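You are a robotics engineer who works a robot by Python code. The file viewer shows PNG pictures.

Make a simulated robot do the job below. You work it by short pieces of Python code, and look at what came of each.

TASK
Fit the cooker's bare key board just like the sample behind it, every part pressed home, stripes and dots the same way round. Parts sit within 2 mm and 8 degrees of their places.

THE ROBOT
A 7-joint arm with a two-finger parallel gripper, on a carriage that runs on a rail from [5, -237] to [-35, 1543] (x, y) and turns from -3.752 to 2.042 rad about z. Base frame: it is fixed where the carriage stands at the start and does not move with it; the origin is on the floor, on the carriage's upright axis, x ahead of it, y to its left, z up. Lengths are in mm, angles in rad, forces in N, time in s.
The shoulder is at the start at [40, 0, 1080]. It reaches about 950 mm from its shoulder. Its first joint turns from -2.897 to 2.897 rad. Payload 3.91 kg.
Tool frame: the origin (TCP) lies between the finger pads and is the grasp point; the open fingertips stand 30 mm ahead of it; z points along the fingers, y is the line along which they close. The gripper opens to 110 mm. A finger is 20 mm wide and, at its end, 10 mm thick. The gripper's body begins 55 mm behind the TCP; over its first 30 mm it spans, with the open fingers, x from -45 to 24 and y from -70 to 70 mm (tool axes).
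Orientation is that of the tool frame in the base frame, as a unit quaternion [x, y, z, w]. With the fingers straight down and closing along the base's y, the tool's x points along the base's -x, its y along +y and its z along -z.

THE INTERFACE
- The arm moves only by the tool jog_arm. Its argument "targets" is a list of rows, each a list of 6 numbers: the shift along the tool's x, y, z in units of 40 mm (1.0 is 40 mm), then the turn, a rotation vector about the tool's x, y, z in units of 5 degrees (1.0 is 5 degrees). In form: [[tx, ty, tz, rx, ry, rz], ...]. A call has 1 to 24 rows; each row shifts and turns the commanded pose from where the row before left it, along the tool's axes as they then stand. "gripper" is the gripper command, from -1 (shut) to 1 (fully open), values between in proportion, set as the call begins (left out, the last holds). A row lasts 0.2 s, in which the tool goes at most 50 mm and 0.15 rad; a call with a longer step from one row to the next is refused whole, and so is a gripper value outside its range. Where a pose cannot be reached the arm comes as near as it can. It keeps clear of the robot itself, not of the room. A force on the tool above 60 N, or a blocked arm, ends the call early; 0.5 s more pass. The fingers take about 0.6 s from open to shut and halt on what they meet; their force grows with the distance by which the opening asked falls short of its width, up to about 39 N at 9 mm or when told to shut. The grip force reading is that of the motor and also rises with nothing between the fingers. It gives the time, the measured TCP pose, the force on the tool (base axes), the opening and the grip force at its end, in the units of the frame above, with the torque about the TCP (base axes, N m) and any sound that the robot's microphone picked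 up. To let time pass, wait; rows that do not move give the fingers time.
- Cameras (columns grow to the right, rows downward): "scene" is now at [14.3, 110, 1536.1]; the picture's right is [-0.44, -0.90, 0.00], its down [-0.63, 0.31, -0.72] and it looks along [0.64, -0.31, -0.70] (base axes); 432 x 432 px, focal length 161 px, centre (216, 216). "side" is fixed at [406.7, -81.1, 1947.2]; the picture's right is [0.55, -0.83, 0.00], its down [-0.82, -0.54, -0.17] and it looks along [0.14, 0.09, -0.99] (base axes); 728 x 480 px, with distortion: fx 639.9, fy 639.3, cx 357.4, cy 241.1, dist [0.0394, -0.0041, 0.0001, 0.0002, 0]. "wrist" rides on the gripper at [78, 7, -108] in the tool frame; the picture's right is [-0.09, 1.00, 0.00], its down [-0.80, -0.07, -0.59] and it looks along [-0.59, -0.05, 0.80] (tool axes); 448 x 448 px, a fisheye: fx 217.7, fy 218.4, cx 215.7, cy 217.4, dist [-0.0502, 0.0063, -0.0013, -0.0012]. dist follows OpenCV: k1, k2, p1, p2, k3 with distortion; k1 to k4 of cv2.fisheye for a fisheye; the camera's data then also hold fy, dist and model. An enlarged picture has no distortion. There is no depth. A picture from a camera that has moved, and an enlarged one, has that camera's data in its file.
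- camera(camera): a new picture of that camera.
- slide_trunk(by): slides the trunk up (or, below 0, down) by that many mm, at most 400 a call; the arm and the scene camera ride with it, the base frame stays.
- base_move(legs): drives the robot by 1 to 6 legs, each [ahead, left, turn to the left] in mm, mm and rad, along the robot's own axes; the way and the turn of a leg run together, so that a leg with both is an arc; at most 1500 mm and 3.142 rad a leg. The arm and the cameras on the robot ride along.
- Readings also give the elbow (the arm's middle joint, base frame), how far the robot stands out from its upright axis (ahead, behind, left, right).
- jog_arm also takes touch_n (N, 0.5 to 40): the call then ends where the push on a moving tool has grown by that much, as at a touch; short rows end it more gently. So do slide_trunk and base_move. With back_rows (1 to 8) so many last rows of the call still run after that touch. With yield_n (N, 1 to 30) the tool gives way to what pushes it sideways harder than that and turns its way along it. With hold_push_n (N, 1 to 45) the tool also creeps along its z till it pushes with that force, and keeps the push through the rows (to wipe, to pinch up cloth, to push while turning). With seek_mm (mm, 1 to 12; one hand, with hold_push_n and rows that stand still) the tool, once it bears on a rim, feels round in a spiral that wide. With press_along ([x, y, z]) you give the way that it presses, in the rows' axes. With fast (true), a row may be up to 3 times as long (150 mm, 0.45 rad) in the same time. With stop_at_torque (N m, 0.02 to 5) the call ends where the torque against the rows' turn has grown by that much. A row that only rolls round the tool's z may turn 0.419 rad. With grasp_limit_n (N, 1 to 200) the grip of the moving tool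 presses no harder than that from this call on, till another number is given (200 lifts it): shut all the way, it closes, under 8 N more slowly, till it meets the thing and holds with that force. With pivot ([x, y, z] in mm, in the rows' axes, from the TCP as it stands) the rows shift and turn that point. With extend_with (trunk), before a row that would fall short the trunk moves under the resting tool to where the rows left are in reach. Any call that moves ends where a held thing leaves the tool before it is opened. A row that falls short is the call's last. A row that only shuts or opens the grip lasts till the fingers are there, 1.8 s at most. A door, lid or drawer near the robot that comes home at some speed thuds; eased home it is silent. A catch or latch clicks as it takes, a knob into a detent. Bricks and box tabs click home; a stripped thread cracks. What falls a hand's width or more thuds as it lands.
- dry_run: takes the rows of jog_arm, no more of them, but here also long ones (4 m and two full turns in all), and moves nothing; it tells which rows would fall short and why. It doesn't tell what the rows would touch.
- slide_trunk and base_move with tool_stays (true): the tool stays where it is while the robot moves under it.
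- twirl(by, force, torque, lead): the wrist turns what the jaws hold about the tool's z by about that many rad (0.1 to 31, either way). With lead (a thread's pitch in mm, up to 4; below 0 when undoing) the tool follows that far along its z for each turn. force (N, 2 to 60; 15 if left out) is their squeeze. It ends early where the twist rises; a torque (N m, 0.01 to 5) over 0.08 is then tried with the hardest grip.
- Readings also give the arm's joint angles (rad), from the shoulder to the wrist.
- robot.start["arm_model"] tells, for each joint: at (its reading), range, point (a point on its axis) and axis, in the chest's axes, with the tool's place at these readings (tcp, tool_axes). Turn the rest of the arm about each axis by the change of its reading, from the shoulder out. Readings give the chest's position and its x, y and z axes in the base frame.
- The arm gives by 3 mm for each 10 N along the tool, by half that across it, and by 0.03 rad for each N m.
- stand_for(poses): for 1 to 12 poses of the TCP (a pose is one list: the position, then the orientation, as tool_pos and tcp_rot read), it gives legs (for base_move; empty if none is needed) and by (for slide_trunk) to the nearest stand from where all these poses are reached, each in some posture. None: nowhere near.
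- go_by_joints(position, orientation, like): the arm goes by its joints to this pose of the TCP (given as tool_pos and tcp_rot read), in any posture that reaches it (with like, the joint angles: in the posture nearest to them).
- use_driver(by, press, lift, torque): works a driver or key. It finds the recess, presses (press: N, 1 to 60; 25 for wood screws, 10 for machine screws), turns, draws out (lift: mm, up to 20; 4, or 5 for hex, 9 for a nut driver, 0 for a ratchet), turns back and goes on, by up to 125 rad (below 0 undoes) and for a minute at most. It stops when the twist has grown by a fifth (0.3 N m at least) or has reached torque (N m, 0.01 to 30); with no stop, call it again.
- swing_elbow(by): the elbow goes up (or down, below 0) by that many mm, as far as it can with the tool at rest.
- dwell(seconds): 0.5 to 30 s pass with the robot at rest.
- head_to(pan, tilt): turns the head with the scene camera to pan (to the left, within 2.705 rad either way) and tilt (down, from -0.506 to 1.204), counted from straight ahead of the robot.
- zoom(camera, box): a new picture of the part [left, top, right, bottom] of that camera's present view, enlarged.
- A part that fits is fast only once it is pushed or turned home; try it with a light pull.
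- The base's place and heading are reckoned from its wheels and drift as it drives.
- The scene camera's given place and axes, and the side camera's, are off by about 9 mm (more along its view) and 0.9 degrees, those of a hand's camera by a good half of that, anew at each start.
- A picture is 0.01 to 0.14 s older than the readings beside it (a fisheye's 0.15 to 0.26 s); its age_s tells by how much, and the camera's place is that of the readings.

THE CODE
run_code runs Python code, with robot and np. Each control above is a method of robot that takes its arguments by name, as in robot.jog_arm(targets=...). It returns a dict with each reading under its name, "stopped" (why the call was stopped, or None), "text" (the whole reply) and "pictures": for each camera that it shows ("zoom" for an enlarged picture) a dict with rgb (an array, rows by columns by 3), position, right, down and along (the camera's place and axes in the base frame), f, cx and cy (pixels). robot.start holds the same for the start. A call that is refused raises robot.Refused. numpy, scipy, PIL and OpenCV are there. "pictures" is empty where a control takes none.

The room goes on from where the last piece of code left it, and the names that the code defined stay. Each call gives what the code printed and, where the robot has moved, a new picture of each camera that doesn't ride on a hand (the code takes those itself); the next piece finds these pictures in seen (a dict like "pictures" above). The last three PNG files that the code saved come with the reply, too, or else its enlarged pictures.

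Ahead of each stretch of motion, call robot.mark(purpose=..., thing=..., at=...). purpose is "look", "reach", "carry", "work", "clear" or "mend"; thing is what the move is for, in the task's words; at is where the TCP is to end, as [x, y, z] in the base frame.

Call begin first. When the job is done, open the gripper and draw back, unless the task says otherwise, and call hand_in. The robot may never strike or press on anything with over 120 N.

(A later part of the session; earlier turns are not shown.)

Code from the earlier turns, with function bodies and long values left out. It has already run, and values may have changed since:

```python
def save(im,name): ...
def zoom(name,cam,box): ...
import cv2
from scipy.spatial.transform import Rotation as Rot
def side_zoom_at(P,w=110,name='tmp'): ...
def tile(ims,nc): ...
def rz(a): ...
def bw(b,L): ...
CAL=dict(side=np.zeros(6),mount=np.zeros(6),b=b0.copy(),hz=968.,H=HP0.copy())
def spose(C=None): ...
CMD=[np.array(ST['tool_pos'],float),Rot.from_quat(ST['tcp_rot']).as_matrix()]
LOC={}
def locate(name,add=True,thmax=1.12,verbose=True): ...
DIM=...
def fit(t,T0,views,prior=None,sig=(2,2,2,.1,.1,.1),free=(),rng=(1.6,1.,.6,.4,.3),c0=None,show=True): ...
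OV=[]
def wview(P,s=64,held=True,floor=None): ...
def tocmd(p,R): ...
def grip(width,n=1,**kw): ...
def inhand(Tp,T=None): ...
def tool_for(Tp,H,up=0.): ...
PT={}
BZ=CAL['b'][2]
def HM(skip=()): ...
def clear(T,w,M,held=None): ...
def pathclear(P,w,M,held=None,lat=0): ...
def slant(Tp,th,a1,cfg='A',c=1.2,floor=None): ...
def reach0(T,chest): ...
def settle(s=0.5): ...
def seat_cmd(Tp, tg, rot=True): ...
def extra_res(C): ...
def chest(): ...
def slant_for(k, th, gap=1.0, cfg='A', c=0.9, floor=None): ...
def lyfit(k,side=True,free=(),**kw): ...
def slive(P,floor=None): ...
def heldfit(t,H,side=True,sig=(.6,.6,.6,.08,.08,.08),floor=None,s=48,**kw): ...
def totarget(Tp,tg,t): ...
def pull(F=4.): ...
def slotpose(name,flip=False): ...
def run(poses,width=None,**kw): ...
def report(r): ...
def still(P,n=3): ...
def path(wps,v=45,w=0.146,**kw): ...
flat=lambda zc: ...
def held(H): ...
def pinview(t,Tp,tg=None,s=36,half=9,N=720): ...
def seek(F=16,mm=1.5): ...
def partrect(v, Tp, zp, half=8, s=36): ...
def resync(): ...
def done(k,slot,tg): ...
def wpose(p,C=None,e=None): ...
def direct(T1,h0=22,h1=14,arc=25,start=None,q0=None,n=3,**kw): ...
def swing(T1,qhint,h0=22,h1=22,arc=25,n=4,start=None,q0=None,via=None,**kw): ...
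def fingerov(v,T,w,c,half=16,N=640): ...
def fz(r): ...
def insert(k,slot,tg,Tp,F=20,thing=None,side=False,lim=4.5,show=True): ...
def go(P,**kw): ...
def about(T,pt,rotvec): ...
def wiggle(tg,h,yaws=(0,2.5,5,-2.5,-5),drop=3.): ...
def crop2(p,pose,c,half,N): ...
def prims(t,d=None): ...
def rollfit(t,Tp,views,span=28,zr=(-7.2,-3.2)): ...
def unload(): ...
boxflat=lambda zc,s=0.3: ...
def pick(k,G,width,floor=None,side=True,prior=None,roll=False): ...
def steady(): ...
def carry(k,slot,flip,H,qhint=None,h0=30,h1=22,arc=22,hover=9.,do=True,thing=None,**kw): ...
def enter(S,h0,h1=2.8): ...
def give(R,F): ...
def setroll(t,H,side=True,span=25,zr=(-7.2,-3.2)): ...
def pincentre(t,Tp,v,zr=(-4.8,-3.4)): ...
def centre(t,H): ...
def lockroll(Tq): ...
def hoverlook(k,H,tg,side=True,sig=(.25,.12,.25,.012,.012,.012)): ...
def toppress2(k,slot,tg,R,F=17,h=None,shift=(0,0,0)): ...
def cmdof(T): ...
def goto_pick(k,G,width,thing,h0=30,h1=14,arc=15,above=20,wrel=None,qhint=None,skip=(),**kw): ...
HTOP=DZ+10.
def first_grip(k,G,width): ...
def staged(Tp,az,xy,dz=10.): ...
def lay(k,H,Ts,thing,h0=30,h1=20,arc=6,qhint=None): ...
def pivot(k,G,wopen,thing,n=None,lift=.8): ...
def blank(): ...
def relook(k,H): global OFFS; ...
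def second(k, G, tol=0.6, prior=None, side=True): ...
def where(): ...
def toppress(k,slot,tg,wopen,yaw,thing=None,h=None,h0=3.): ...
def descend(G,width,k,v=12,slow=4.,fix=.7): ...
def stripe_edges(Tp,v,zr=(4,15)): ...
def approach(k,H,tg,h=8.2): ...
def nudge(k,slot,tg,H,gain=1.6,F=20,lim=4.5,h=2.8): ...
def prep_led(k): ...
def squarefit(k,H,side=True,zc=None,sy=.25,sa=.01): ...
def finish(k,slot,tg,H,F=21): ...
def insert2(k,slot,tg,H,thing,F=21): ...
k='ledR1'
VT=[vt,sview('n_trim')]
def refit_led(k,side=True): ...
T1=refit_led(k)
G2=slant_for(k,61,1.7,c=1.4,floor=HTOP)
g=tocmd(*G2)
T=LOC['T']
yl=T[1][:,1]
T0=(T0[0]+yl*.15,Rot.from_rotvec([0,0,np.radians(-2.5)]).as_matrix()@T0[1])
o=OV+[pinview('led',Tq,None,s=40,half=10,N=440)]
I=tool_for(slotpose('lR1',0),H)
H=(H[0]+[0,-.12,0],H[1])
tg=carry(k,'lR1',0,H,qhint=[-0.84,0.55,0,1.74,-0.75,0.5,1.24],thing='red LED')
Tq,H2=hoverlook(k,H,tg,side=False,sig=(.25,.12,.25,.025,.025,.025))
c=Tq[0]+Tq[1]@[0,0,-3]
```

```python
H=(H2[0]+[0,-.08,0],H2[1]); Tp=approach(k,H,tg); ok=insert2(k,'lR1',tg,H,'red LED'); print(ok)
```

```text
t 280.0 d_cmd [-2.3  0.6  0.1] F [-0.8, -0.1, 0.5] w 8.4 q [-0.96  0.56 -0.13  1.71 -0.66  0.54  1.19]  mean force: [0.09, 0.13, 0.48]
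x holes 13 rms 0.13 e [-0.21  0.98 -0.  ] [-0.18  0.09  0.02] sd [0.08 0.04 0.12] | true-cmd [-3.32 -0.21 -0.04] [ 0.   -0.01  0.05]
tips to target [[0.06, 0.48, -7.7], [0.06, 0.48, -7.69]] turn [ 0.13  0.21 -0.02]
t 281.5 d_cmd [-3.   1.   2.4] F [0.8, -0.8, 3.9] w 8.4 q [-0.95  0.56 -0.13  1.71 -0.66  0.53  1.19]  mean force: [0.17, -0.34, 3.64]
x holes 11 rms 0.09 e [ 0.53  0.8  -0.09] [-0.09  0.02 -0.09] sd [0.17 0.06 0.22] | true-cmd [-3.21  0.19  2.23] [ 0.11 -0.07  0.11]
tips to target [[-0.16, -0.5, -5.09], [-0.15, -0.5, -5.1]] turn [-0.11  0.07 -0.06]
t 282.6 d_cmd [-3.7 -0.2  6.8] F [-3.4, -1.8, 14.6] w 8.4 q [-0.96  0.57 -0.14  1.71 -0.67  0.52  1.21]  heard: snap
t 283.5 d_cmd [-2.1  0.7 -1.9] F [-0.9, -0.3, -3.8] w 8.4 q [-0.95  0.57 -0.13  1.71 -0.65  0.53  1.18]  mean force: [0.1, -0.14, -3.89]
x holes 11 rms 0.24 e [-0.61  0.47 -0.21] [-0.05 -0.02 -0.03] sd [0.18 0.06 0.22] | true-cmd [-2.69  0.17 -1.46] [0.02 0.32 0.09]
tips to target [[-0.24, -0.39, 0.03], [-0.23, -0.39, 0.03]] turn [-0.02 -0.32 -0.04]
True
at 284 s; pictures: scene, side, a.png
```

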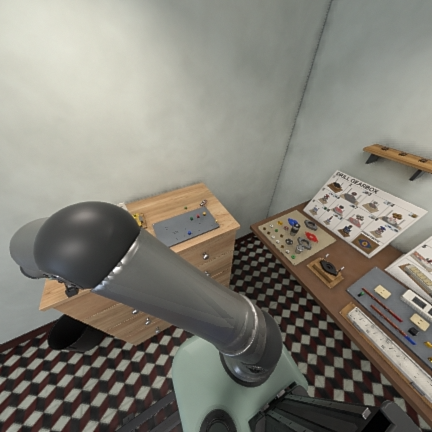

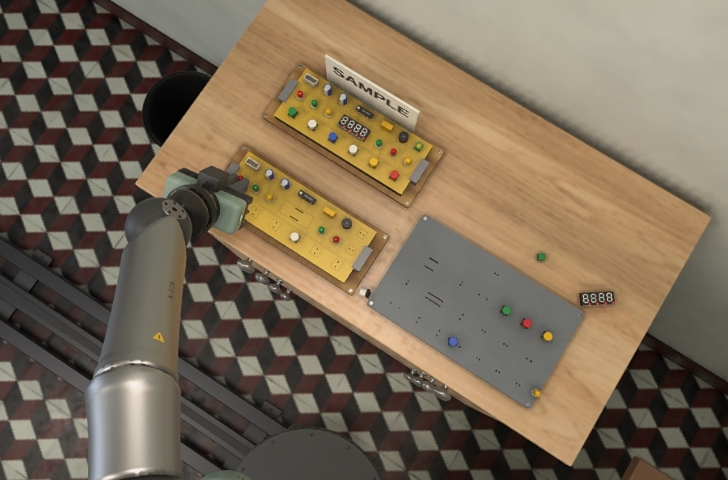

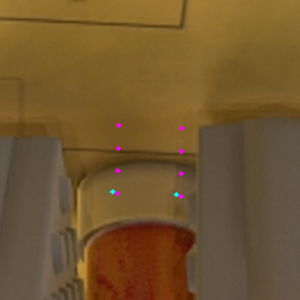

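```python
unload()
def brect(z,zh,xr,yr,s=20,pose=None):
    # board-frame top view, up = +X, left = +Y
    pose=pose or spose(); Y,X=np.meshgrid(yr[1]-np.arange(0,yr[1]-yr[0],1/s)-.5/s,xr[1]-np.arange(0,xr[1]-xr[0],1/s)-.5/s)
    P=np.stack([X,Y,np.zeros_like(X)],-1)@rz(CAL['b'][3]).T+np.r_[CAL['b'][:2],BZ+zh]; q=(P-pose[0])@pose[1]
    im=cv2.remap(z['rgb'],(z['f']*q[...,0]/q[...,2]+z['cx']-.5).astype(np.float32),(z['f']*q[...,1]/q[...,2]+z['cy']-.5).astype(np.float32),cv2.INTER_CUBIC)
    for x in range(int(xr[0]),int(xr[1])+1): cv2.line(im,(0,int((xr[1]-x)*s)),(16 if x%5==0 else 7,int((xr[1]-x)*s)),(0,0,0),1)
    for y in range(int(yr[0]),int(yr[1])+1): cv2.line(im,(int((yr[1]-y)*s),0),(int((yr[1]-y)*s),16 if y%5==0 else 7),(0,0,0),1)
    return im
zc=side_zoom_at(bw(CAL['b'],(22,-110))[0],w=50,name='clampR')
a=brect(zc,4.,(10,40),(-125,-95)); 
zs=zoom('samp_tr','side',[395,132,440,162])
save(np.hstack([a,cv2.resize(zs['rgb'],(900,600))]),'a.png')
k='trim'; Tt=PT[k]
def gtrim(az,th,a1,c=1.3):
    h=np.array([np.cos(np.radians(az)),np.sin(np.radians(az)),0]); return slant((Tt[0],np.c_[h,h,h]),th,a1,c=c)
az0=np.degrees(np.arctan2(Tt[1][1,1],Tt[1][0,1])); print(az0)
for d in (-90,90,0,180):
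    for th in (55,61):
        G=gtrim(az0+d,th,5); print(d,th,clear(G,19,HM([k])),reach0(G,chest()))
```

```text
32.70024653488206
-90 55 {'fing': 1.3, 'body': 24.1, 'motor': 20.7, 'cam': 133.7, 'wrist': 48.9} (array([0.38, 1.43, 0.78, 0.35, 0.  , 2.01, 1.03]), np.float64(28.87506434521889))
-90 61 {'fing': 1.3, 'body': 15.7, 'motor': 10.8, 'cam': 126.4, 'wrist': 35.5} (array([0.42, 1.45, 0.88, 0.39, 0.  , 2.01, 1.06]), np.float64(39.57991699626408))
90 55 {'fing': 1.3, 'body': 27.8, 'motor': 10.7, 'cam': 123.7, 'wrist': 38.9} (array([-0.23,  0.74, -0.  ,  1.66, -1.34,  0.91, -0.93]), np.float64(4.1875183747727874e-13))
90 61 {'fing': 1.3, 'body': 19.4, 'motor': 0.8, 'cam': 116.4, 'wrist': 25.5} (array([-0.25,  0.77, -0.  ,  1.68, -1.45,  0.99, -0.81]), np.float64(3.3949837832110596e-13))
0 55 {'fing': 1.3, 'body': 37.8, 'motor': 20.7, 'cam': 133.7, 'wrist': -801.6} (array([-0.23,  1.34, -0.62,  0.5 , -0.  ,  2.01, -0.76]), np.float64(68.2750889110128))
0 61 {'fing': 1.3, 'body': 29.4, 'motor': 10.8, 'cam': 126.4, 'wrist': -835.9} (array([-0.28,  1.36, -0.71,  0.55, -0.  ,  2.01, -0.81]), np.float64(83.99063793281744))
180 55 {'fing': 1.3, 'body': 14.6, 'motor': -2.5, 'cam': 123.7, 'wrist': 38.9} (array([0.28, 0.65, 0.  , 1.86, 1.72, 0.67, 0.8 ]), np.float64(1.3836193168314086e-13))
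180 61 {'fing': 1.3, 'body': 6.3, 'motor': -12.4, 'cam': 116.4, 'wrist': 25.5} (array([0.31, 0.67, 0.  , 1.89, 1.86, 0.78, 0.64]), np.float64(4.2706758299693824e-13))
at 284 s; pictures: a.png
```

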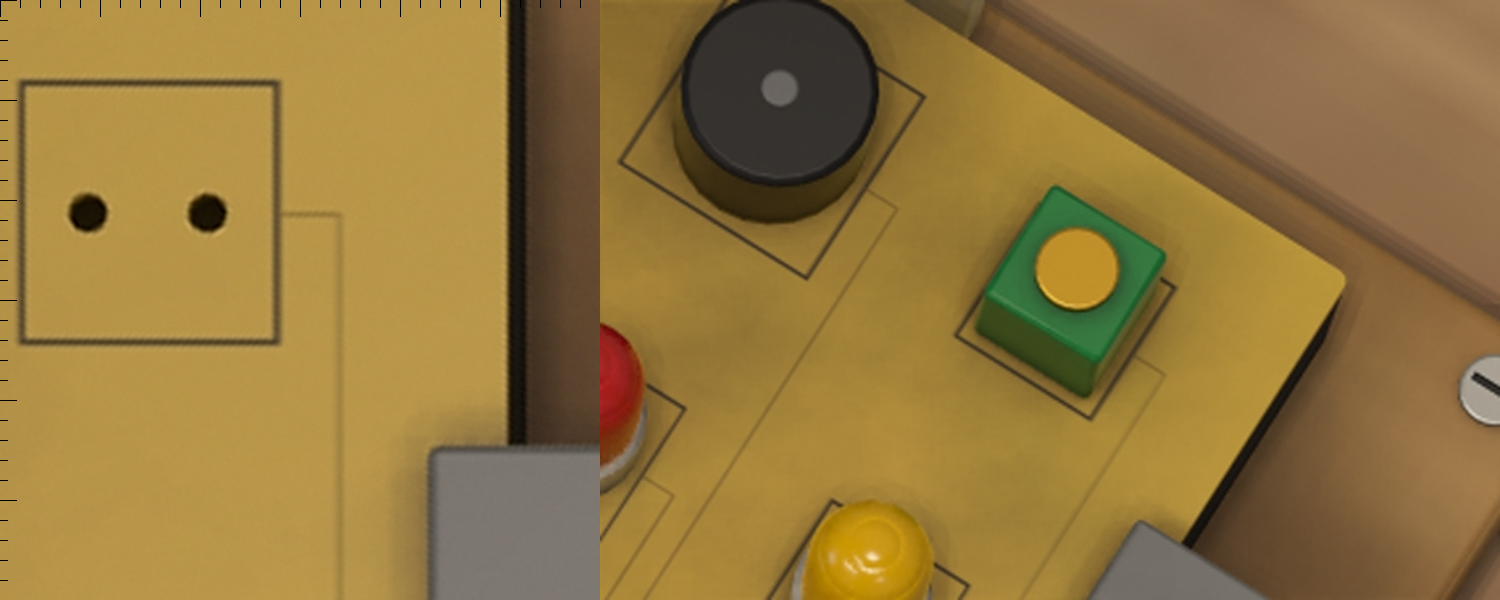

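```python
G=gtrim(az0+90,55,6.3); H=inhand(Tt,G); print(H, clear(G,19,HM([k])))
def onside(az,xy,up=0.):
    a=np.array([np.cos(np.radians(az)),np.sin(np.radians(az)),0]); u=np.array([0,0,1.]); s=np.sign(Tt[1][:,0]@[np.cos(np.radians(az0+90)),np.sin(np.radians(az0+90)),0])
    return np.array([xy[0],xy[1],HTOP+5.35+up]),np.c_[s*u,np.cross(a,s*u),a]
for az,xy in [(100,(561,-190)),(110,(565,-175)),(100,(560,-170))]:
    Ts=onside(az,xy,1.); L=tool_for(Ts,H); print(az,L[1][:,2],clear(L,19,HM([k])),reach0(L,chest()))
    G2=slant(onside(az,xy),61,10.3,c=1.3,floor=HTOP); print('   ',clear(G2,19,HM([k])),reach0(G2,chest()))
H2=inhand(onside(az,xy),G2)
for fl in(0,1):
    I=tool_for(slotpose('trim',fl),H2,4.4); print(fl,I[1][:,2],[clear(I,w,HM([k])) for w in (10,16)],reach0(I,chest()))
P=swing(cmdof((G[0]+[0,0,20],G[1])),[-0.23,0.74,0,1.66,-1.34,0.91,-0.93],h0=30,h1=14,arc=15,v1=2,acc=9); print(pathclear(P,13,HM(['ledR1']))); blank()
```

```text
(array([ 1.25,  0.  , 29.82]), array([[-0.57, -0.  , -0.82],
       [ 0.  , -1.  ,  0.  ],
       [-0.82,  0.  ,  0.57]])) {'fing': 1.3, 'body': 27.8, 'motor': 10.7, 'cam': 123.7, 'wrist': 38.9}
100 [-0.1   0.57 -0.82] {'fing': 1.2, 'body': 61.0, 'motor': 92.8, 'cam': 55.7, 'wrist': 80.8} (array([ 0.22,  0.63,  0.  ,  1.65,  0.6 ,  1.2 , -2.29]), np.float64(2.3595988122105537e-12))
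    {'fing': 1.3, 'body': 29.4, 'motor': 10.8, 'cam': 126.4, 'wrist': 35.5} (array([-0.43,  0.71, -0.  ,  1.77, -1.07,  1.32, -0.66]), np.float64(6.495989703895848e-13))
110 [-0.2   0.54 -0.82] {'fing': 1.2, 'body': 51.4, 'motor': 92.8, 'cam': 49.8, 'wrist': 88.7} (array([ 0.18,  0.68,  0.  ,  1.56,  0.54,  1.29, -2.35]), np.float64(3.12560892551101e-13))
    {'fing': 1.3, 'body': 29.4, 'motor': 10.8, 'cam': 126.4, 'wrist': 33.0} (array([-0.46,  0.66, -0.  ,  1.87, -1.18,  1.22, -0.65]), np.float64(2.2577905726631821e-13))
100 [-0.1   0.57 -0.82] {'fing': 1.2, 'body': 49.1, 'motor': 92.8, 'cam': 49.8, 'wrist': 76.6} (array([ 0.19,  0.62,  0.  ,  1.67,  0.62,  1.18, -2.27]), np.float64(8.421700912576326e-14))
    {'fing': 1.3, 'body': 29.4, 'motor': 10.8, 'cam': 126.4, 'wrist': 28.3} (array([-0.46,  0.72, -0.  ,  1.74, -1.04,  1.35, -0.66]), np.float64(3.0392252456364483e-13))
0 [-0.48 -0.01 -0.87] [{'fing': 4.6, 'body': 95.6, 'motor': 100.7, 'cam': 33.5, 'wrist': 80.3}, {'fing': 4.6, 'body': 95.6, 'motor': 100.7, 'cam': 33.5, 'wrist': 80.3}] (array([-0.33,  0.9 ,  0.  ,  1.04,  0.15,  1.68, -2.86]), np.float64(1.8565392416685553e-12))
1 [ 0.48  0.01 -0.87] [{'fing': 0.1, 'body': 71.6, 'motor': 83.2, 'cam': 115.3, 'wrist': 117.2}, {'fing': 0.1, 'body': 71.6, 'motor': 83.2, 'cam': 115.3, 'wrist': 117.2}] (array([-0.49,  0.37, -0.  ,  2.  , -0.63,  0.38,  1.01]), np.float64(1.517782303804928e-13))
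swing 21 err 0.0 max step [0.04 0.03 0.02 0.02 0.04 0.04 0.14] end [-0.36  0.72 -0.18  1.65 -1.21  0.84 -1.01]
{'fing': (4.5, 0.0), 'body': (48.0, 20.7), 'motor': (30.9, 20.7), 'cam': (127.3, 9.7), 'wrist': (59.1, 20.7)}
at 284 s; pictures: a.png
```

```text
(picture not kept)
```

```python
T=goto_pick(k,G,19,'trimmer lying on its head',skip=['ledR1'],wrel=12.5,qhint=[-0.23,0.74,0,1.66,-1.34,0.91,-0.93])
vs=[wview(Tt[0],56)]+VT
Tt=fit('trim',Tt,vs,prior=lambda T:[T[1][0,2]/.005,T[1][1,2]/.005],sig=(1,1,1,.1,.1,.1),free=('a','b')); PT[k]=Tt
```

```text
swing 21 err 0.0 max step [0.04 0.03 0.02 0.02 0.04 0.04 0.14] end [-0.36  0.72 -0.18  1.65 -1.21  0.84 -1.01]
t 285.0 d_cmd [-2.   1.7  0. ] F [0.1, -0.4, 0.9] w 12.7 q [-0.92  0.52 -0.1   1.69 -0.63  0.59  1.11]  
rows 22 clear {'fing': (15.1, 1.3), 'body': (48.0, 18.7), 'motor': (30.9, 18.7), 'cam': (127.3, 7.7), 'wrist': (59.1, 18.7)}
t 289.5 d_cmd [-2.   3.  -2.1] F [0.0, -1.0, -0.2] w 18.5 q [-0.36  0.72 -0.18  1.66 -1.22  0.84 -1.  ]  mean force: [-0.01, -0.01, -0.07]
x holes 7 rms 0.05 e [ 0.12 -0.32 -0.38] [-0.02  0.05  0.01] sd [0.24 0.3  0.39] | true-cmd [-3.72  1.21 -1.62] [ 0.31 -0.01  0.17]
fit trim pos [ 689.8  -236.79  961.38] axis [-0. -0. -1.] x [-0.54  0.84 -0.  ] moved [-0.02  0.11  0.37] [ 0.02  0.01 -0.05] sd [0.07 0.08 0.28] [0.23 0.23 0.46] {'a': 5.33, 'b': 5.35}
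at 290 s; pictures: scene, side, fit.png
```

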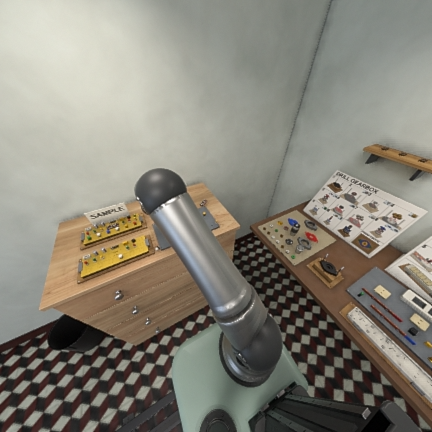

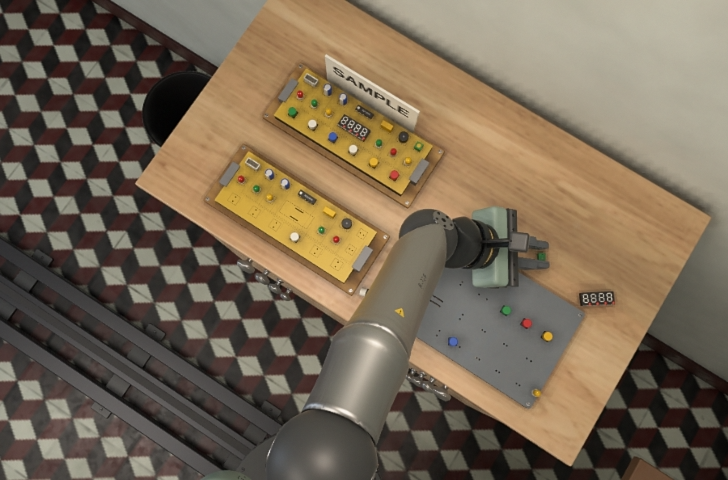

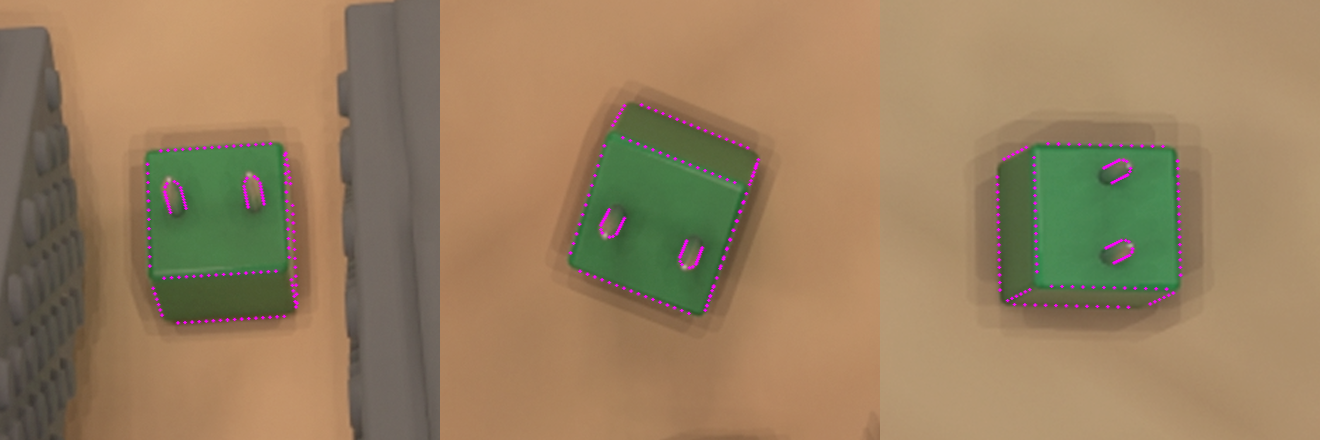

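```python
G=gtrim(az0+90,55,6.2,c=1.4)
r=descend(G,19,k); assert not r['stopped']
grip(0,n=2); T=locate('x',add=False); print('vs plan',T[0]-G[0]); H=inhand(PT[k]); H=(H[0]*[1,0,1],H[1]); T0=held(H)
Tq,H=heldfit('trim',H,side=True,prior=lambda Q:[(Q[0][2]-Tt[0][2])/.2,(Q[1][:,0]@T[1][:,1])/.01,(Q[1][:,2]@T[1][:,1])/.01],sig=(.6,.6,.6,.04,.04,.04))
for az,xy in [(100,(561,-190))]:
    Ts=onside(az,xy,1.); L=tool_for(Ts,H); print(az,L[1][:,2],clear(L,19,HM([k])),reach0(L,chest()))
```

```text
clear at grasp {'fing': 1.4, 'body': 27.9, 'motor': 10.8, 'cam': 123.8, 'wrist': 39.0}
t 291.6 d_cmd [-3.7  0.9 -1.3] F [-0.8, -0.1, 0.5] w 18.5 q [-0.36  0.75 -0.18  1.66 -1.23  0.83 -0.97]  
x holes 8 rms 0.07 e [-0.57 -1.33  0.47] [-0.02  0.06  0.09] sd [0.21 0.28 0.37] | true-cmd [-3.64  0.89 -1.11] [0.07 0.24 0.32]
off plan [-0.83  0.08  0.21]
t 292.1 d_cmd [-3.1  0.  -1. ] F [0.0, -0.1, 0.1] w 18.5 q [-0.36  0.76 -0.18  1.66 -1.23  0.83 -0.97]  
t 292.9 d_cmd [-3.2  0.1 -1. ] F [-0.1, -0.8, -0.3] w 10.0 q [-0.36  0.76 -0.18  1.66 -1.23  0.83 -0.97]  mean force: [0.07, 0.01, -0.08]
x holes 7 rms 0.03 e [-0.49 -0.45  0.9 ] [-0.03  0.03  0.01] sd [0.21 0.28 0.38] | true-cmd [-3.66  0.49 -0.91] [0.09 0.27 0.34]
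vs plan [-0.02 -0.39  0.21]
fit trim pos [ 689.62 -237.03  961.34] axis [-0.02  0.03 -1.  ] x [-0.54  0.84  0.03] moved [-0.08  0.02 -0.05] [1.43 1.34 0.1 ] sd [0.09 0.09 0.18] [0.66 0.59 0.5 ] {}
in hand [ 1.06  0.03 29.55] change [0.02 0.03 0.11] [-0.11 -1.92 -0.35] corners along the part [-7.25, 9.52]
100 [-0.09  0.54 -0.84] {'fing': 1.1, 'body': 60.2, 'motor': 93.4, 'cam': 60.6, 'wrist': 89.3} (array([ 0.21,  0.62,  0.  ,  1.66,  0.58,  1.17, -2.27]), np.float64(8.743567134641821e-12))
at 293 s; pictures: scene, side, fit.png
```

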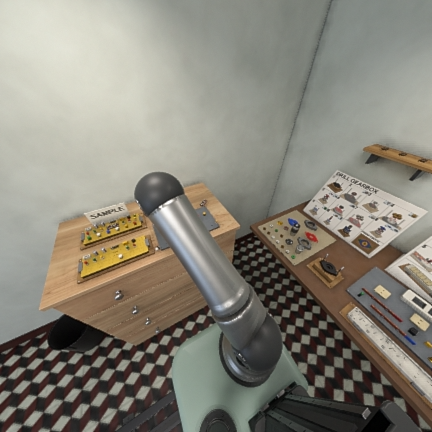

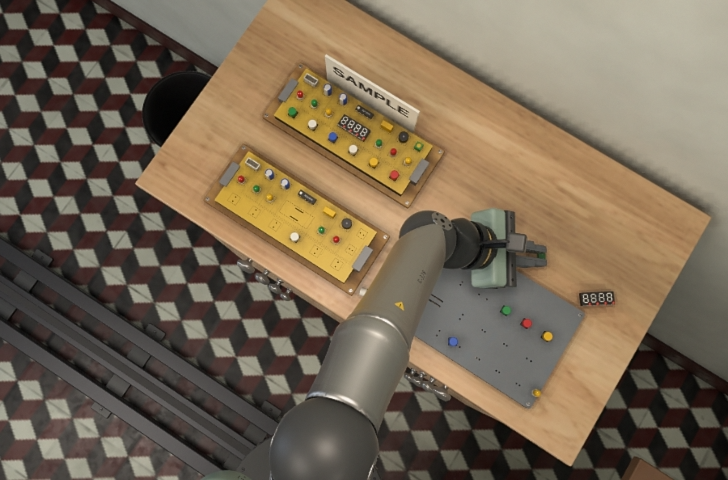

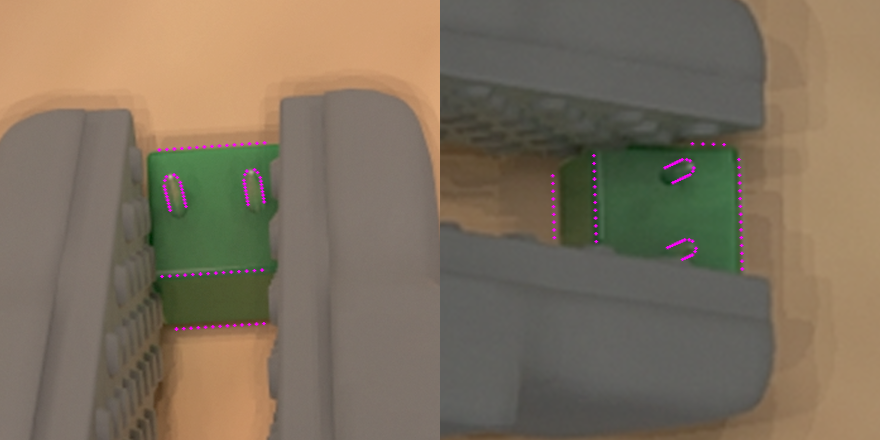

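```python
DIM['trim'].update(a=5.35,b=5.35); H=inhand(Tt); H=(H[0]*[1,0,1],H[1]); print(H)
Ts=onside(100,(561,-190),1.3); L=tool_for(Ts,H); print(clear(L,19,HM([k])))
r=lay(k,H,Ts,'trimmer',h0=26,h1=16,arc=10,qhint=[0.21,0.62,0,1.66,0.58,1.17,-2.27]); settle(); Tq=relook(k,H)
T=LOC['T']; print('corner',(T[0]+T[1]@[10,0,30])[2]-HTOP)
Tq,H=heldfit('trim',H,side=False,sig=(.3,.3,.3,.02,.02,.02)); save(tile(OV,1),'fit.png')
```

```text
(array([ 1.04, -0.  , 29.44]), array([[-0.57,  0.01, -0.82],
       [-0.  , -1.  , -0.01],
       [-0.82, -0.  ,  0.57]]))
{'fing': 1.0, 'body': 61.0, 'motor': 92.6, 'cam': 55.7, 'wrist': 80.7}
swing 17 err 0.0 max step [0.09 0.02 0.05 0.07 0.13 0.1  0.1 ] end [ 0.55  0.68  0.47  1.64  0.32  1.11 -2.08]
rows 24 clear {'fing': (1.2, 20.7), 'body': (32.3, 0.0), 'motor': (15.1, 0.0), 'cam': (55.9, 20.7), 'wrist': (43.1, 0.0), 'part': (1.5, 20.7)}
t 297.8 d_cmd [-1.2  0.1 -0.4] F [0.4, -0.4, 1.0] w 10.0 q [ 0.55  0.68  0.46  1.64  0.32  1.1  -2.08]  mean force: [-0.06, -0.26, -0.06]
x holes 20 rms 0.19 e [-0.4   0.1  -0.39] [-0.06 -0.13  0.02] sd [0.04 0.02 0.05] | true-cmd [-2.58  0.11 -0.41] [-0.17  0.09  0.12]
part vs planned [-0.75 -0.37 -0.25]
corner 0.8160487896738005
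fit trim pos [ 560.35 -190.44  966.54] axis [-0.18  0.98  0.  ] x [ 0. -0.  1.] moved [ 0.1  -0.08 -0.22] [ 0.42 -0.04  0.04] sd [0.13 0.27 0.13] [0.61 0.91 0.9 ] {}
in hand [ 1.26 -0.09 29.59] change [ 0.22 -0.09  0.15] [ 0.07 -0.41 -0.1 ] corners along the part [-6.97, 9.5]
at 298 s; pictures: scene, side, fit.png
```

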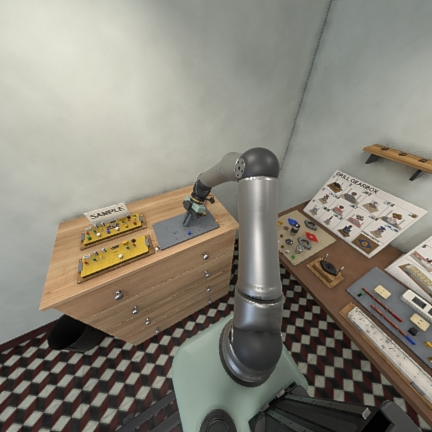

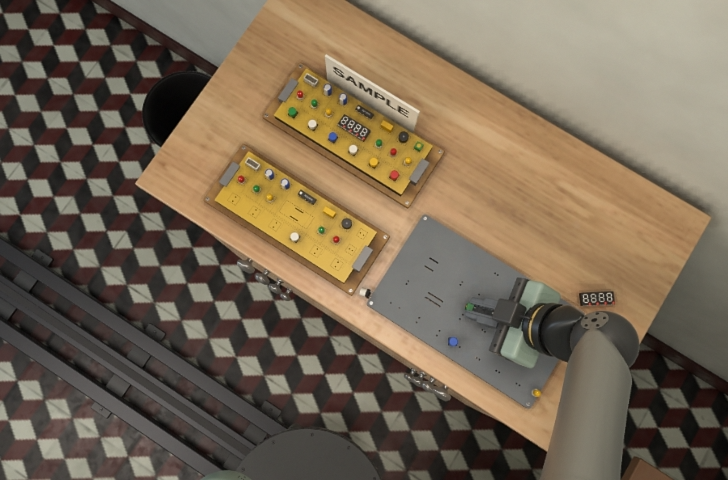

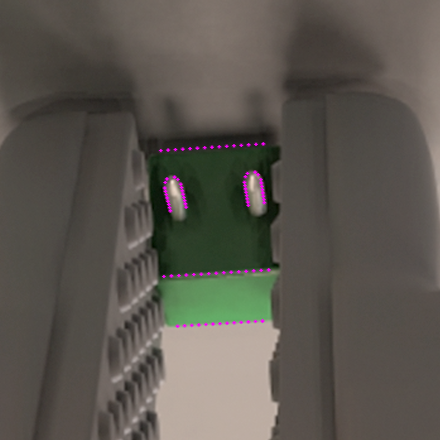

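```python
VB=[wview(PT['keyB'][0]+[0,0,4],50)]; VW=[wview(PT['keyW2'][0]+[0,0,2],40)]; VG=wview(PT['keyG'][0]+[0,0,4],90)
g=lambda im:(255*(im/255.)**.65).astype(np.uint8)
save(np.hstack([cv2.resize(g(v['p']['rgb']),(600,600),interpolation=cv2.INTER_CUBIC) for v in (VB[0],VW[0],VG)]),'a.png')
```

```text
at 298 s; pictures: a.png
```

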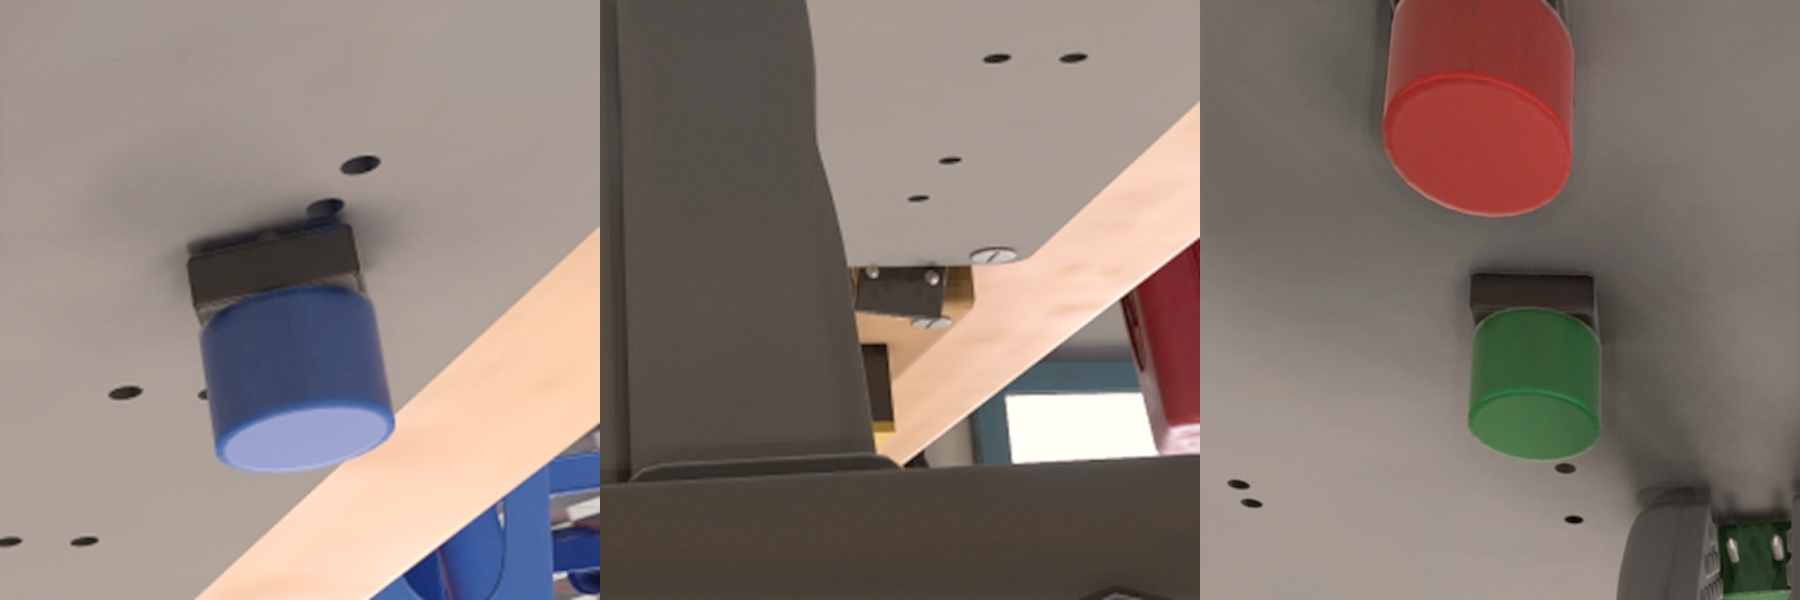

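```python
PT[k]=onside(100.3,Tq[0][:2],0.15)
G2=slant_for(k,61,0.2,c=1.3,floor=HTOP); print(clear(G2,19,HM([k])))
T=pivot(k,G2,19,'trimmer')
c=PT[k][0]+PT[k][1]@[0,0,4]; vs=[wview(c,56)]
T1=fit('trim',PT[k],vs,sig=(1.5,1.5,1.5,.06,.06,.1),prior=boxflat(HTOP+5.5,.15)); print(inhand(T1))
```

```text
a1 9.9
{'fing': 1.3, 'body': 29.4, 'motor': 10.8, 'cam': 126.4, 'wrist': 35.5}
rows 19 clear {'fing': (1.2, 0.0), 'body': (29.6, 15.7), 'motor': (11.0, 15.7), 'cam': (55.9, 0.0), 'wrist': (35.7, 15.7)}
t 302.5 d_cmd [-1.3 -0.1 -1.8] F [0.3, 0.5, -1.0] w 18.8 q [-0.55  0.71 -0.17  1.78 -0.99  1.23 -0.7 ]  mean force: [-0.14, -0.07, 0.14]
x holes 17 rms 0.17 e [-0.32 -0.25 -0.02] [ 0.    0.19 -0.05] sd [0.12 0.06 0.08] | true-cmd [-2.51  0.04 -1.38] [0.15 0.02 0.15]
fit trim pos [ 560.28 -189.22  965.88] axis [-0.2   0.98 -0.  ] x [0. 0. 1.] moved [-0.16  1.2  -0.02] [-0.03  0.    1.01] sd [0.06 0.11 0.15] [0.22 0.22 0.53] {}
(array([-1.12, -0.72, 34.78]), array([[ 0.87, -0.01, -0.49],
       [-0.  , -1.  ,  0.02],
       [-0.49, -0.01, -0.87]]))
at 303 s; pictures: scene, side, fit.png
```

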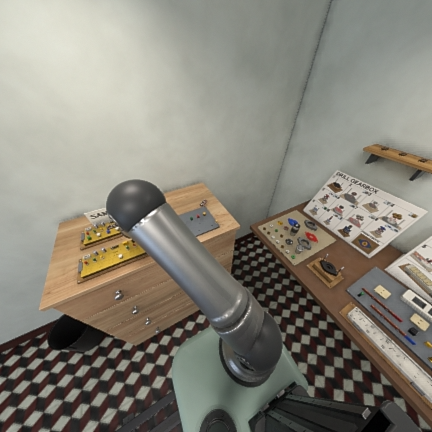

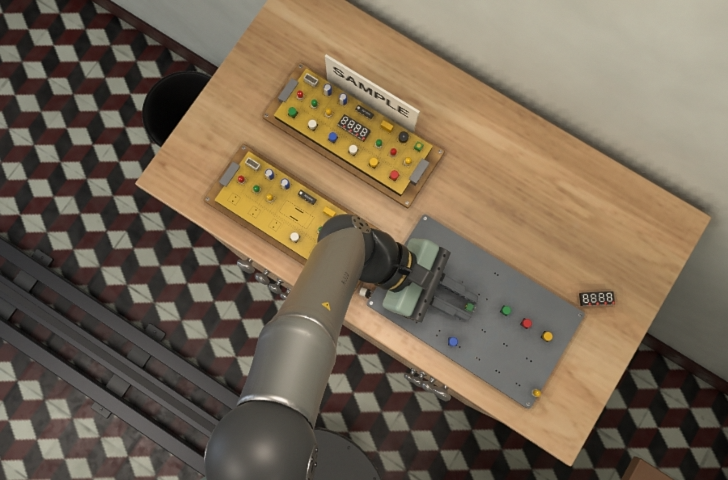

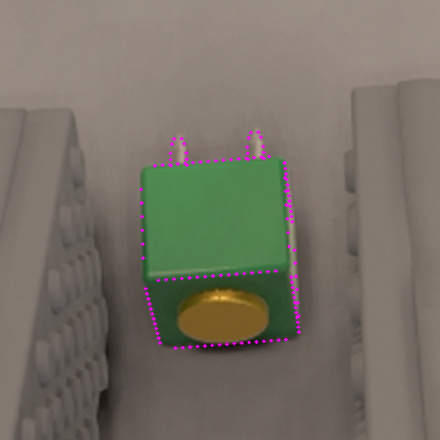

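```python
c=T1[0]+T1[1]@[0,0,4]; T1=fit('trim',T1,[wview(c,56),slive(c)],sig=(1.,1.,1.,.06,.06,.1),prior=boxflat(HTOP+5.5,.15),rng=(.8,.5,.3),show=False)
PT[k]=T1; G2=slant_for(k,61,0.2,c=1.2,floor=HTOP)
g=tocmd(*G2); print(g[0]-CMD[0]); run([g,g]); grip(0,n=2); T=locate('x',add=False); H=inhand(PT[k]); print(H[0]); H=(H[0]*[1,0,1],H[1]); T0=held(H)
Tq,H=heldfit('trim',H,side=True,prior=lambda Q:[(Q[0][2]-HTOP-5.5)/.25,(Q[1][:,0]@T[1][:,1])/.008,(Q[1][:,2]@T[1][:,1])/.015,Q[1][2,2]/.015],sig=(.6,.6,.6,.04,.04,.04),show=False,rng=(.8,.5,.3))
save(tile(OV+[pinview('trim',Tq,None,s=40,half=10,N=440)],3),'fit.png')
I=tool_for(slotpose('trim',1),H,4.4); print(I[1][:,2],[clear(I,w,HM([k])) for w in (10,16)],reach0(I,chest()))
```

```text
fit trim pos [ 560.14 -189.23  965.87] axis [-0.18  0.98 -0.  ] x [0. 0. 1.] moved [-0.07  0.   -0.01] [-0.02  0.02 -0.75] sd [0.05 0.06 0.12] [0.22 0.22 0.43] {}
a1 9.9
[0.25 1.55 1.08]
t 303.1 d_cmd [-0.7 -1.3 -0.6] F [0.2, 0.0, 0.6] w 18.8 q [-0.55  0.71 -0.17  1.78 -0.99  1.24 -0.71]  
t 303.9 d_cmd [-0.6 -1.1 -0.8] F [0.9, 0.3, 2.8] w 9.7 q [-0.55  0.72 -0.17  1.77 -0.99  1.24 -0.71]  mean force: [0.1, -0.03, 1.5]
x holes 18 rms 0.14 e [-1.11  0.09  1.09] [0.01 0.08 0.01] sd [0.11 0.05 0.07] | true-cmd [-1.98  0.03 -0.96] [-0.02  0.1   0.05]
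[-1.98  0.43 36.7 ]
fit trim pos [ 560.42 -189.23  965.85] axis [-0.18  0.98 -0.01] x [0.   0.01 1.  ] moved [-0.15 -0.07 -0.07] [-0.55 -0.    0.05] sd [0.1  0.08 0.16] [0.57 0.45 0.62] {}
in hand [-1.98  0.16 36.76] change [0.   0.16 0.05] [-0.    0.54 -0.11] corners along the part [-0.0, 9.82]
[ 0.49  0.01 -0.87] [{'fing': -0.6, 'body': 70.6, 'motor': 81.3, 'cam': 113.9, 'wrist': 119.2}, {'fing': -0.6, 'body': 70.6, 'motor': 81.3, 'cam': 113.9, 'wrist': 119.2}] (array([-0.49,  0.37, -0.  ,  2.01, -0.66,  0.37,  1.04]), np.float64(3.206126114778492e-13))
at 304 s; pictures: scene, side, fit.png
```

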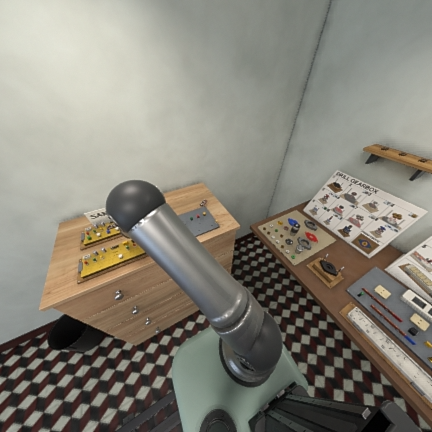

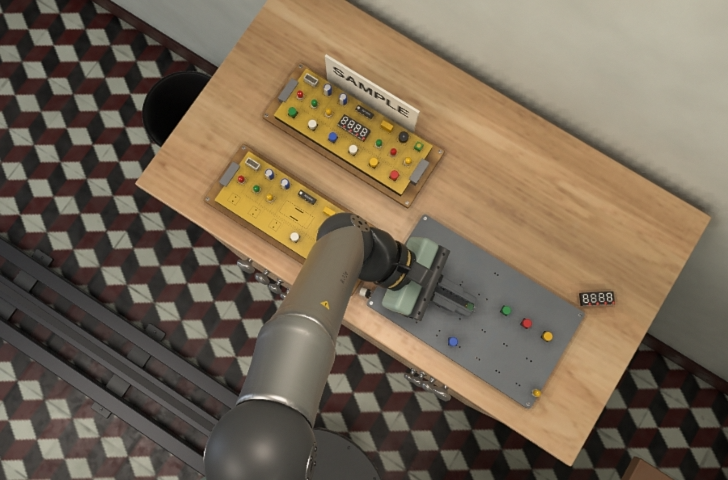

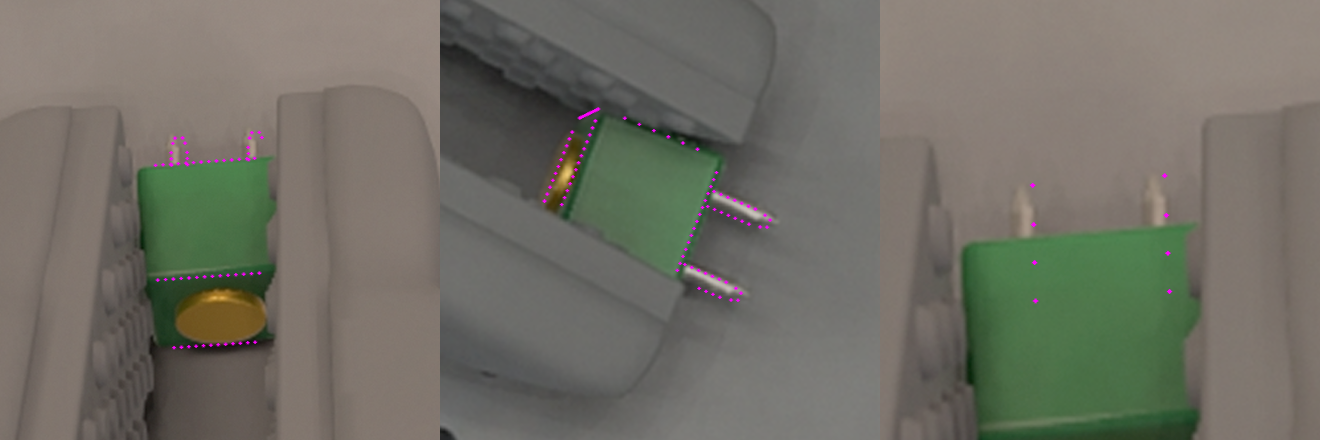

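```python
T=locate('x',add=False); H=(H[0]+[0,-.4,0],H[1]); T0=held(H); H=inhand((T0[0]-T0[1][:,2]*.25,T0[1]))
Tq,H=heldfit('trim',H,side=True,prior=lambda Q:[(Q[0][2]-HTOP-5.5)/.25,(Q[1][:,0]@T[1][:,1])/.008,(Q[1][:,2]@T[1][:,1])/.015,Q[1][2,2]/.015],sig=(.4,.4,.4,.04,.04,.04),show=False,rng=(.5,.4,.3))
save(tile(OV+[pinview('trim',Tq,None,s=40,half=10,N=440)],3),'fit.png')
tg=carry(k,'trim',1,H,qhint=[-0.49,0.37,0,2.01,-0.66,0.37,1.04],do=False)
```

```text
x holes 18 rms 0.14 e [-1.11  0.08  1.09] [0.01 0.08 0.01] sd [0.11 0.05 0.07] | true-cmd [-1.98  0.03 -0.96] [-0.02  0.1   0.05]
fit trim pos [ 561.04 -189.13  965.85] axis [-0.18  0.98 -0.01] x [0.   0.01 1.  ] moved [ 0.2   0.27 -0.  ] [-0.   -0.02 -0.19] sd [0.11 0.08 0.15] [0.56 0.45 0.64] {}
in hand [-1.97 -0.48 36.77] change [-0.11 -0.23 -0.2 ] [-0.16  0.    0.11] corners along the part [0.01, 9.84]
swing 21 err 0.0 max step [0.02 0.04 0.02 0.02 0.04 0.07 0.1 ] end [-0.7   0.37 -0.24  2.   -0.42  0.34  0.83]
seat clear {'fing': -4.9, 'body': 66.2, 'motor': 76.8, 'cam': 109.5, 'wrist': 114.6}
{'fing': (4.4, 20.7), 'body': (33.9, 0.0), 'motor': (15.2, 0.0), 'cam': (118.8, 20.7), 'wrist': (39.9, 0.0), 'part': (4.3, 0.0)}
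[[-0.55  0.7  -0.17  1.77 -0.99  1.26 -0.73]
 [-0.56  0.56 -0.15  1.77 -0.88  1.19 -0.54]
 [-0.58  0.45 -0.14  1.8  -0.72  1.01 -0.16]
 [-0.61  0.37 -0.16  1.86 -0.58  0.79  0.24]
 [-0.65  0.33 -0.19  1.94 -0.44  0.52  0.64]
 [-0.7   0.37 -0.24  2.   -0.42  0.34  0.83]]
at 304 s; pictures: fit.png
```

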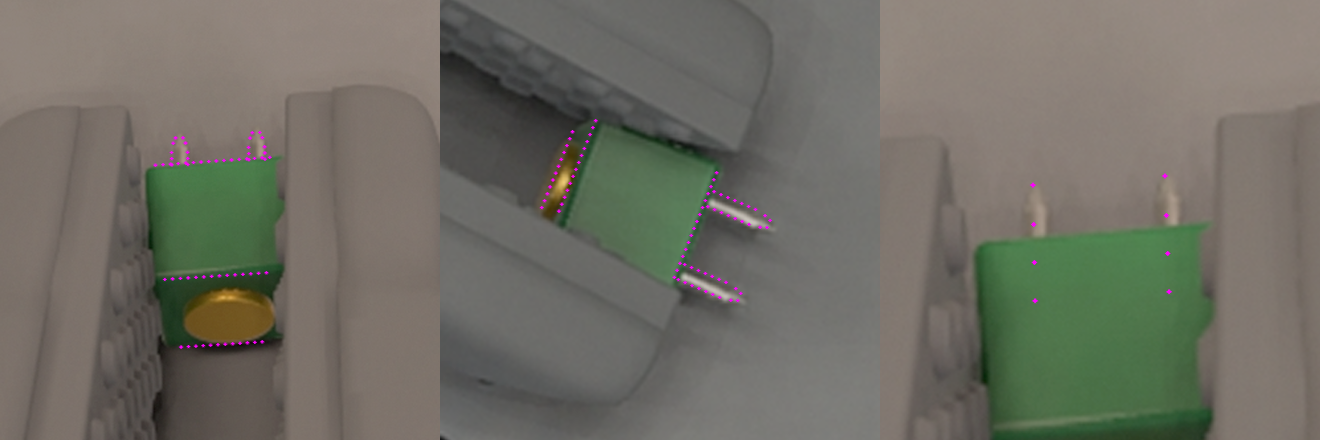

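```python
H=(H[0]+[0,.12,0],H[1])
tg=carry(k,'trim',1,H,qhint=[-0.49,0.37,0,2.01,-0.66,0.37,1.04],thing='trimmer')
Tq,H2=hoverlook(k,H,tg,side=False)
save(tile(OV+[pinview('trim',held(H),tg,s=40,half=10,N=440),pinview('trim',Tq,tg,s=40,half=10,N=440)],3),'a.png')
```

```text
swing 21 err 0.0 max step [0.02 0.04 0.02 0.02 0.04 0.07 0.1 ] end [-0.7   0.37 -0.24  2.   -0.42  0.34  0.83]
seat clear {'fing': -4.9, 'body': 66.2, 'motor': 76.8, 'cam': 109.5, 'wrist': 114.6}
rows 24 clear {'fing': (4.4, 20.7), 'body': (33.9, 0.0), 'motor': (15.2, 0.0), 'cam': (118.8, 20.7), 'wrist': (39.9, 0.0), 'part': (4.3, 0.0)}
t 308.8 d_cmd [-2.6  0.4 -0.6] F [-0.3, -0.8, 0.1] w 9.6 q [-0.68  0.37 -0.22  2.01 -0.43  0.34  0.84]  mean force: [-0.18, 0.12, 0.11]
x holes 29 rms 0.19 e [-0.08  0.23 -0.1 ] [-0.08  0.12  0.06] sd [0.04 0.02 0.05] | true-cmd [-2.89  0.32  0.3 ] [-0.14  0.22  0.16]
as gripped: tips to target [[2.64, -0.19, -9.52], [2.62, -0.19, -9.53]] turn [ 0.14 -0.22 -0.16]
fit trim pos [558.31  14.06 983.25] axis [-0. -0.  1.] x [-1.   -0.03 -0.  ] moved [-0.1   0.01 -0.18] [ 0.24 -0.41  0.  ] sd [0.22 0.09 0.14] [0.61 0.56 0.11] {}
in hand [-1.83 -0.32 36.9 ] change [0.14 0.04 0.13] [-0.2  -0.41  0.11] corners along the part [0.3, 10.0]
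tips to target [[2.66, -0.25, -9.34], [2.64, -0.25, -9.33]] turn [-0.1   0.18 -0.16]
at 309 s; pictures: scene, side, a.png
```

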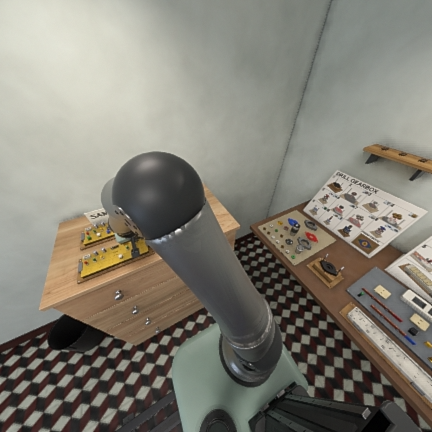

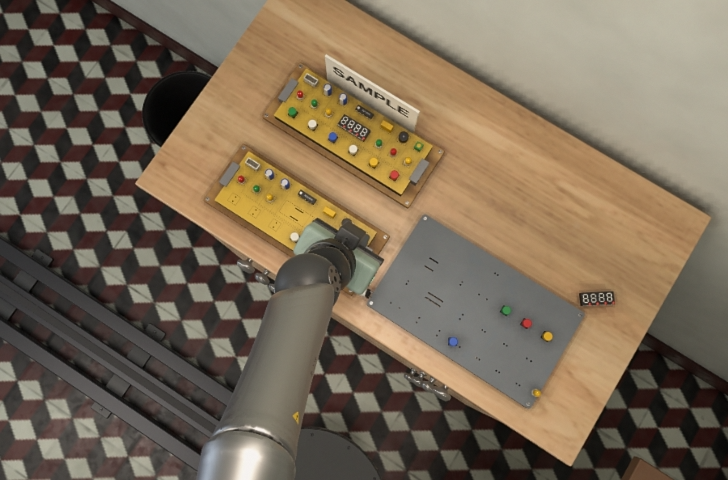

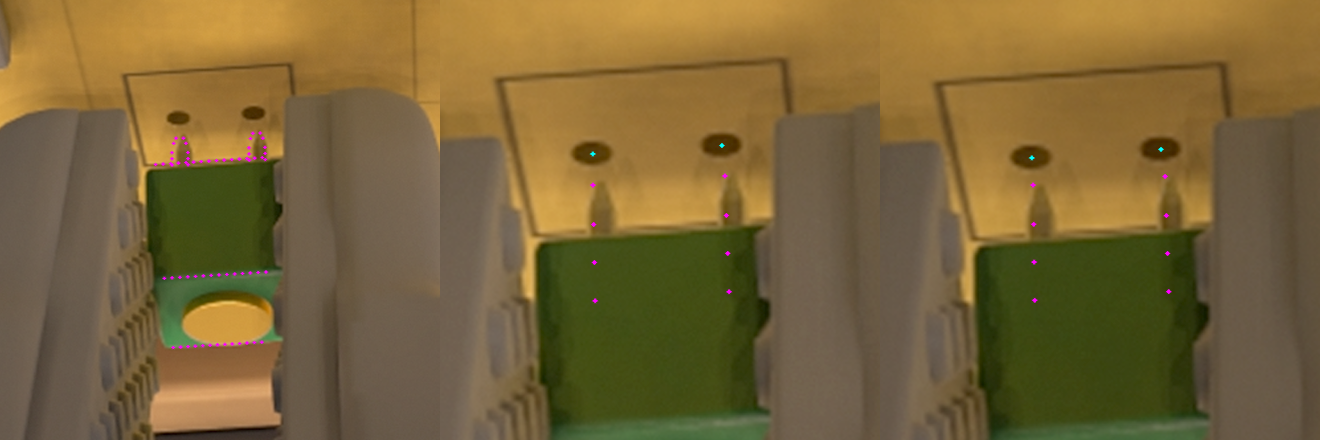

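```python
H=(H2[0]+[0,.3,0],H2[1]); Tp=approach(k,H,tg); S=seat_cmd(Tp,tg)
robot.mark(purpose='work',thing='start the trimmer\'s pins in their holes',at=list(map(float,S[0]+[0,0,4])))
r=enter(S,Tp[0][2]-tg[0][2],h1=2.6); locate('x',add=False); Tq=held(H); totarget(Tq,tg,'trim')
a=pinview('trim',Tq,tg,s=40,half=12,N=560); T=LOC['T']; v=wview(T[0]+T[1]@[10,14,30],60)
save(np.hstack([a,cv2.resize(v['p']['rgb'],(560,560))]),'a.png')
```

```text
t 310.2 d_cmd [-2.5  1.1 -2. ] F [-1.5, 0.5, 0.7] w 9.6 q [-0.67  0.38 -0.22  2.   -0.42  0.34  0.83]  mean force: [-1.56, 0.41, 0.18]
x holes 29 rms 0.11 e [ 0.1   0.71 -0.2 ] [-0.12  0.   -0.13] sd [0.04 0.02 0.05] | true-cmd [-3.48  0.51 -0.3 ] [-0.05  0.13  0.34]
tips to target [[0.54, -0.31, -7.64], [0.52, -0.31, -7.63]] turn [-0.08  0.1  -0.17]
t 311.9 d_cmd [-1.5  0.3  2.2] F [-0.7, 0.1, 3.6] w 9.5 q [-0.68  0.38 -0.23  2.   -0.43  0.34  0.85]  mean force: [-0.39, 0.22, 3.36]
x holes 26 rms 0.14 e [-0.22 -1.    0.26] [-0.08  0.03  0.02] sd [0.05 0.02 0.05] | true-cmd [-3.2   0.1   2.11] [ 0.14 -0.1   0.03]
tips to target [[-0.44, 0.39, -5.1], [-0.41, 0.4, -5.08]] turn [-0.19  0.22  0.31]
at 312 s; pictures: scene, side, a.png
```

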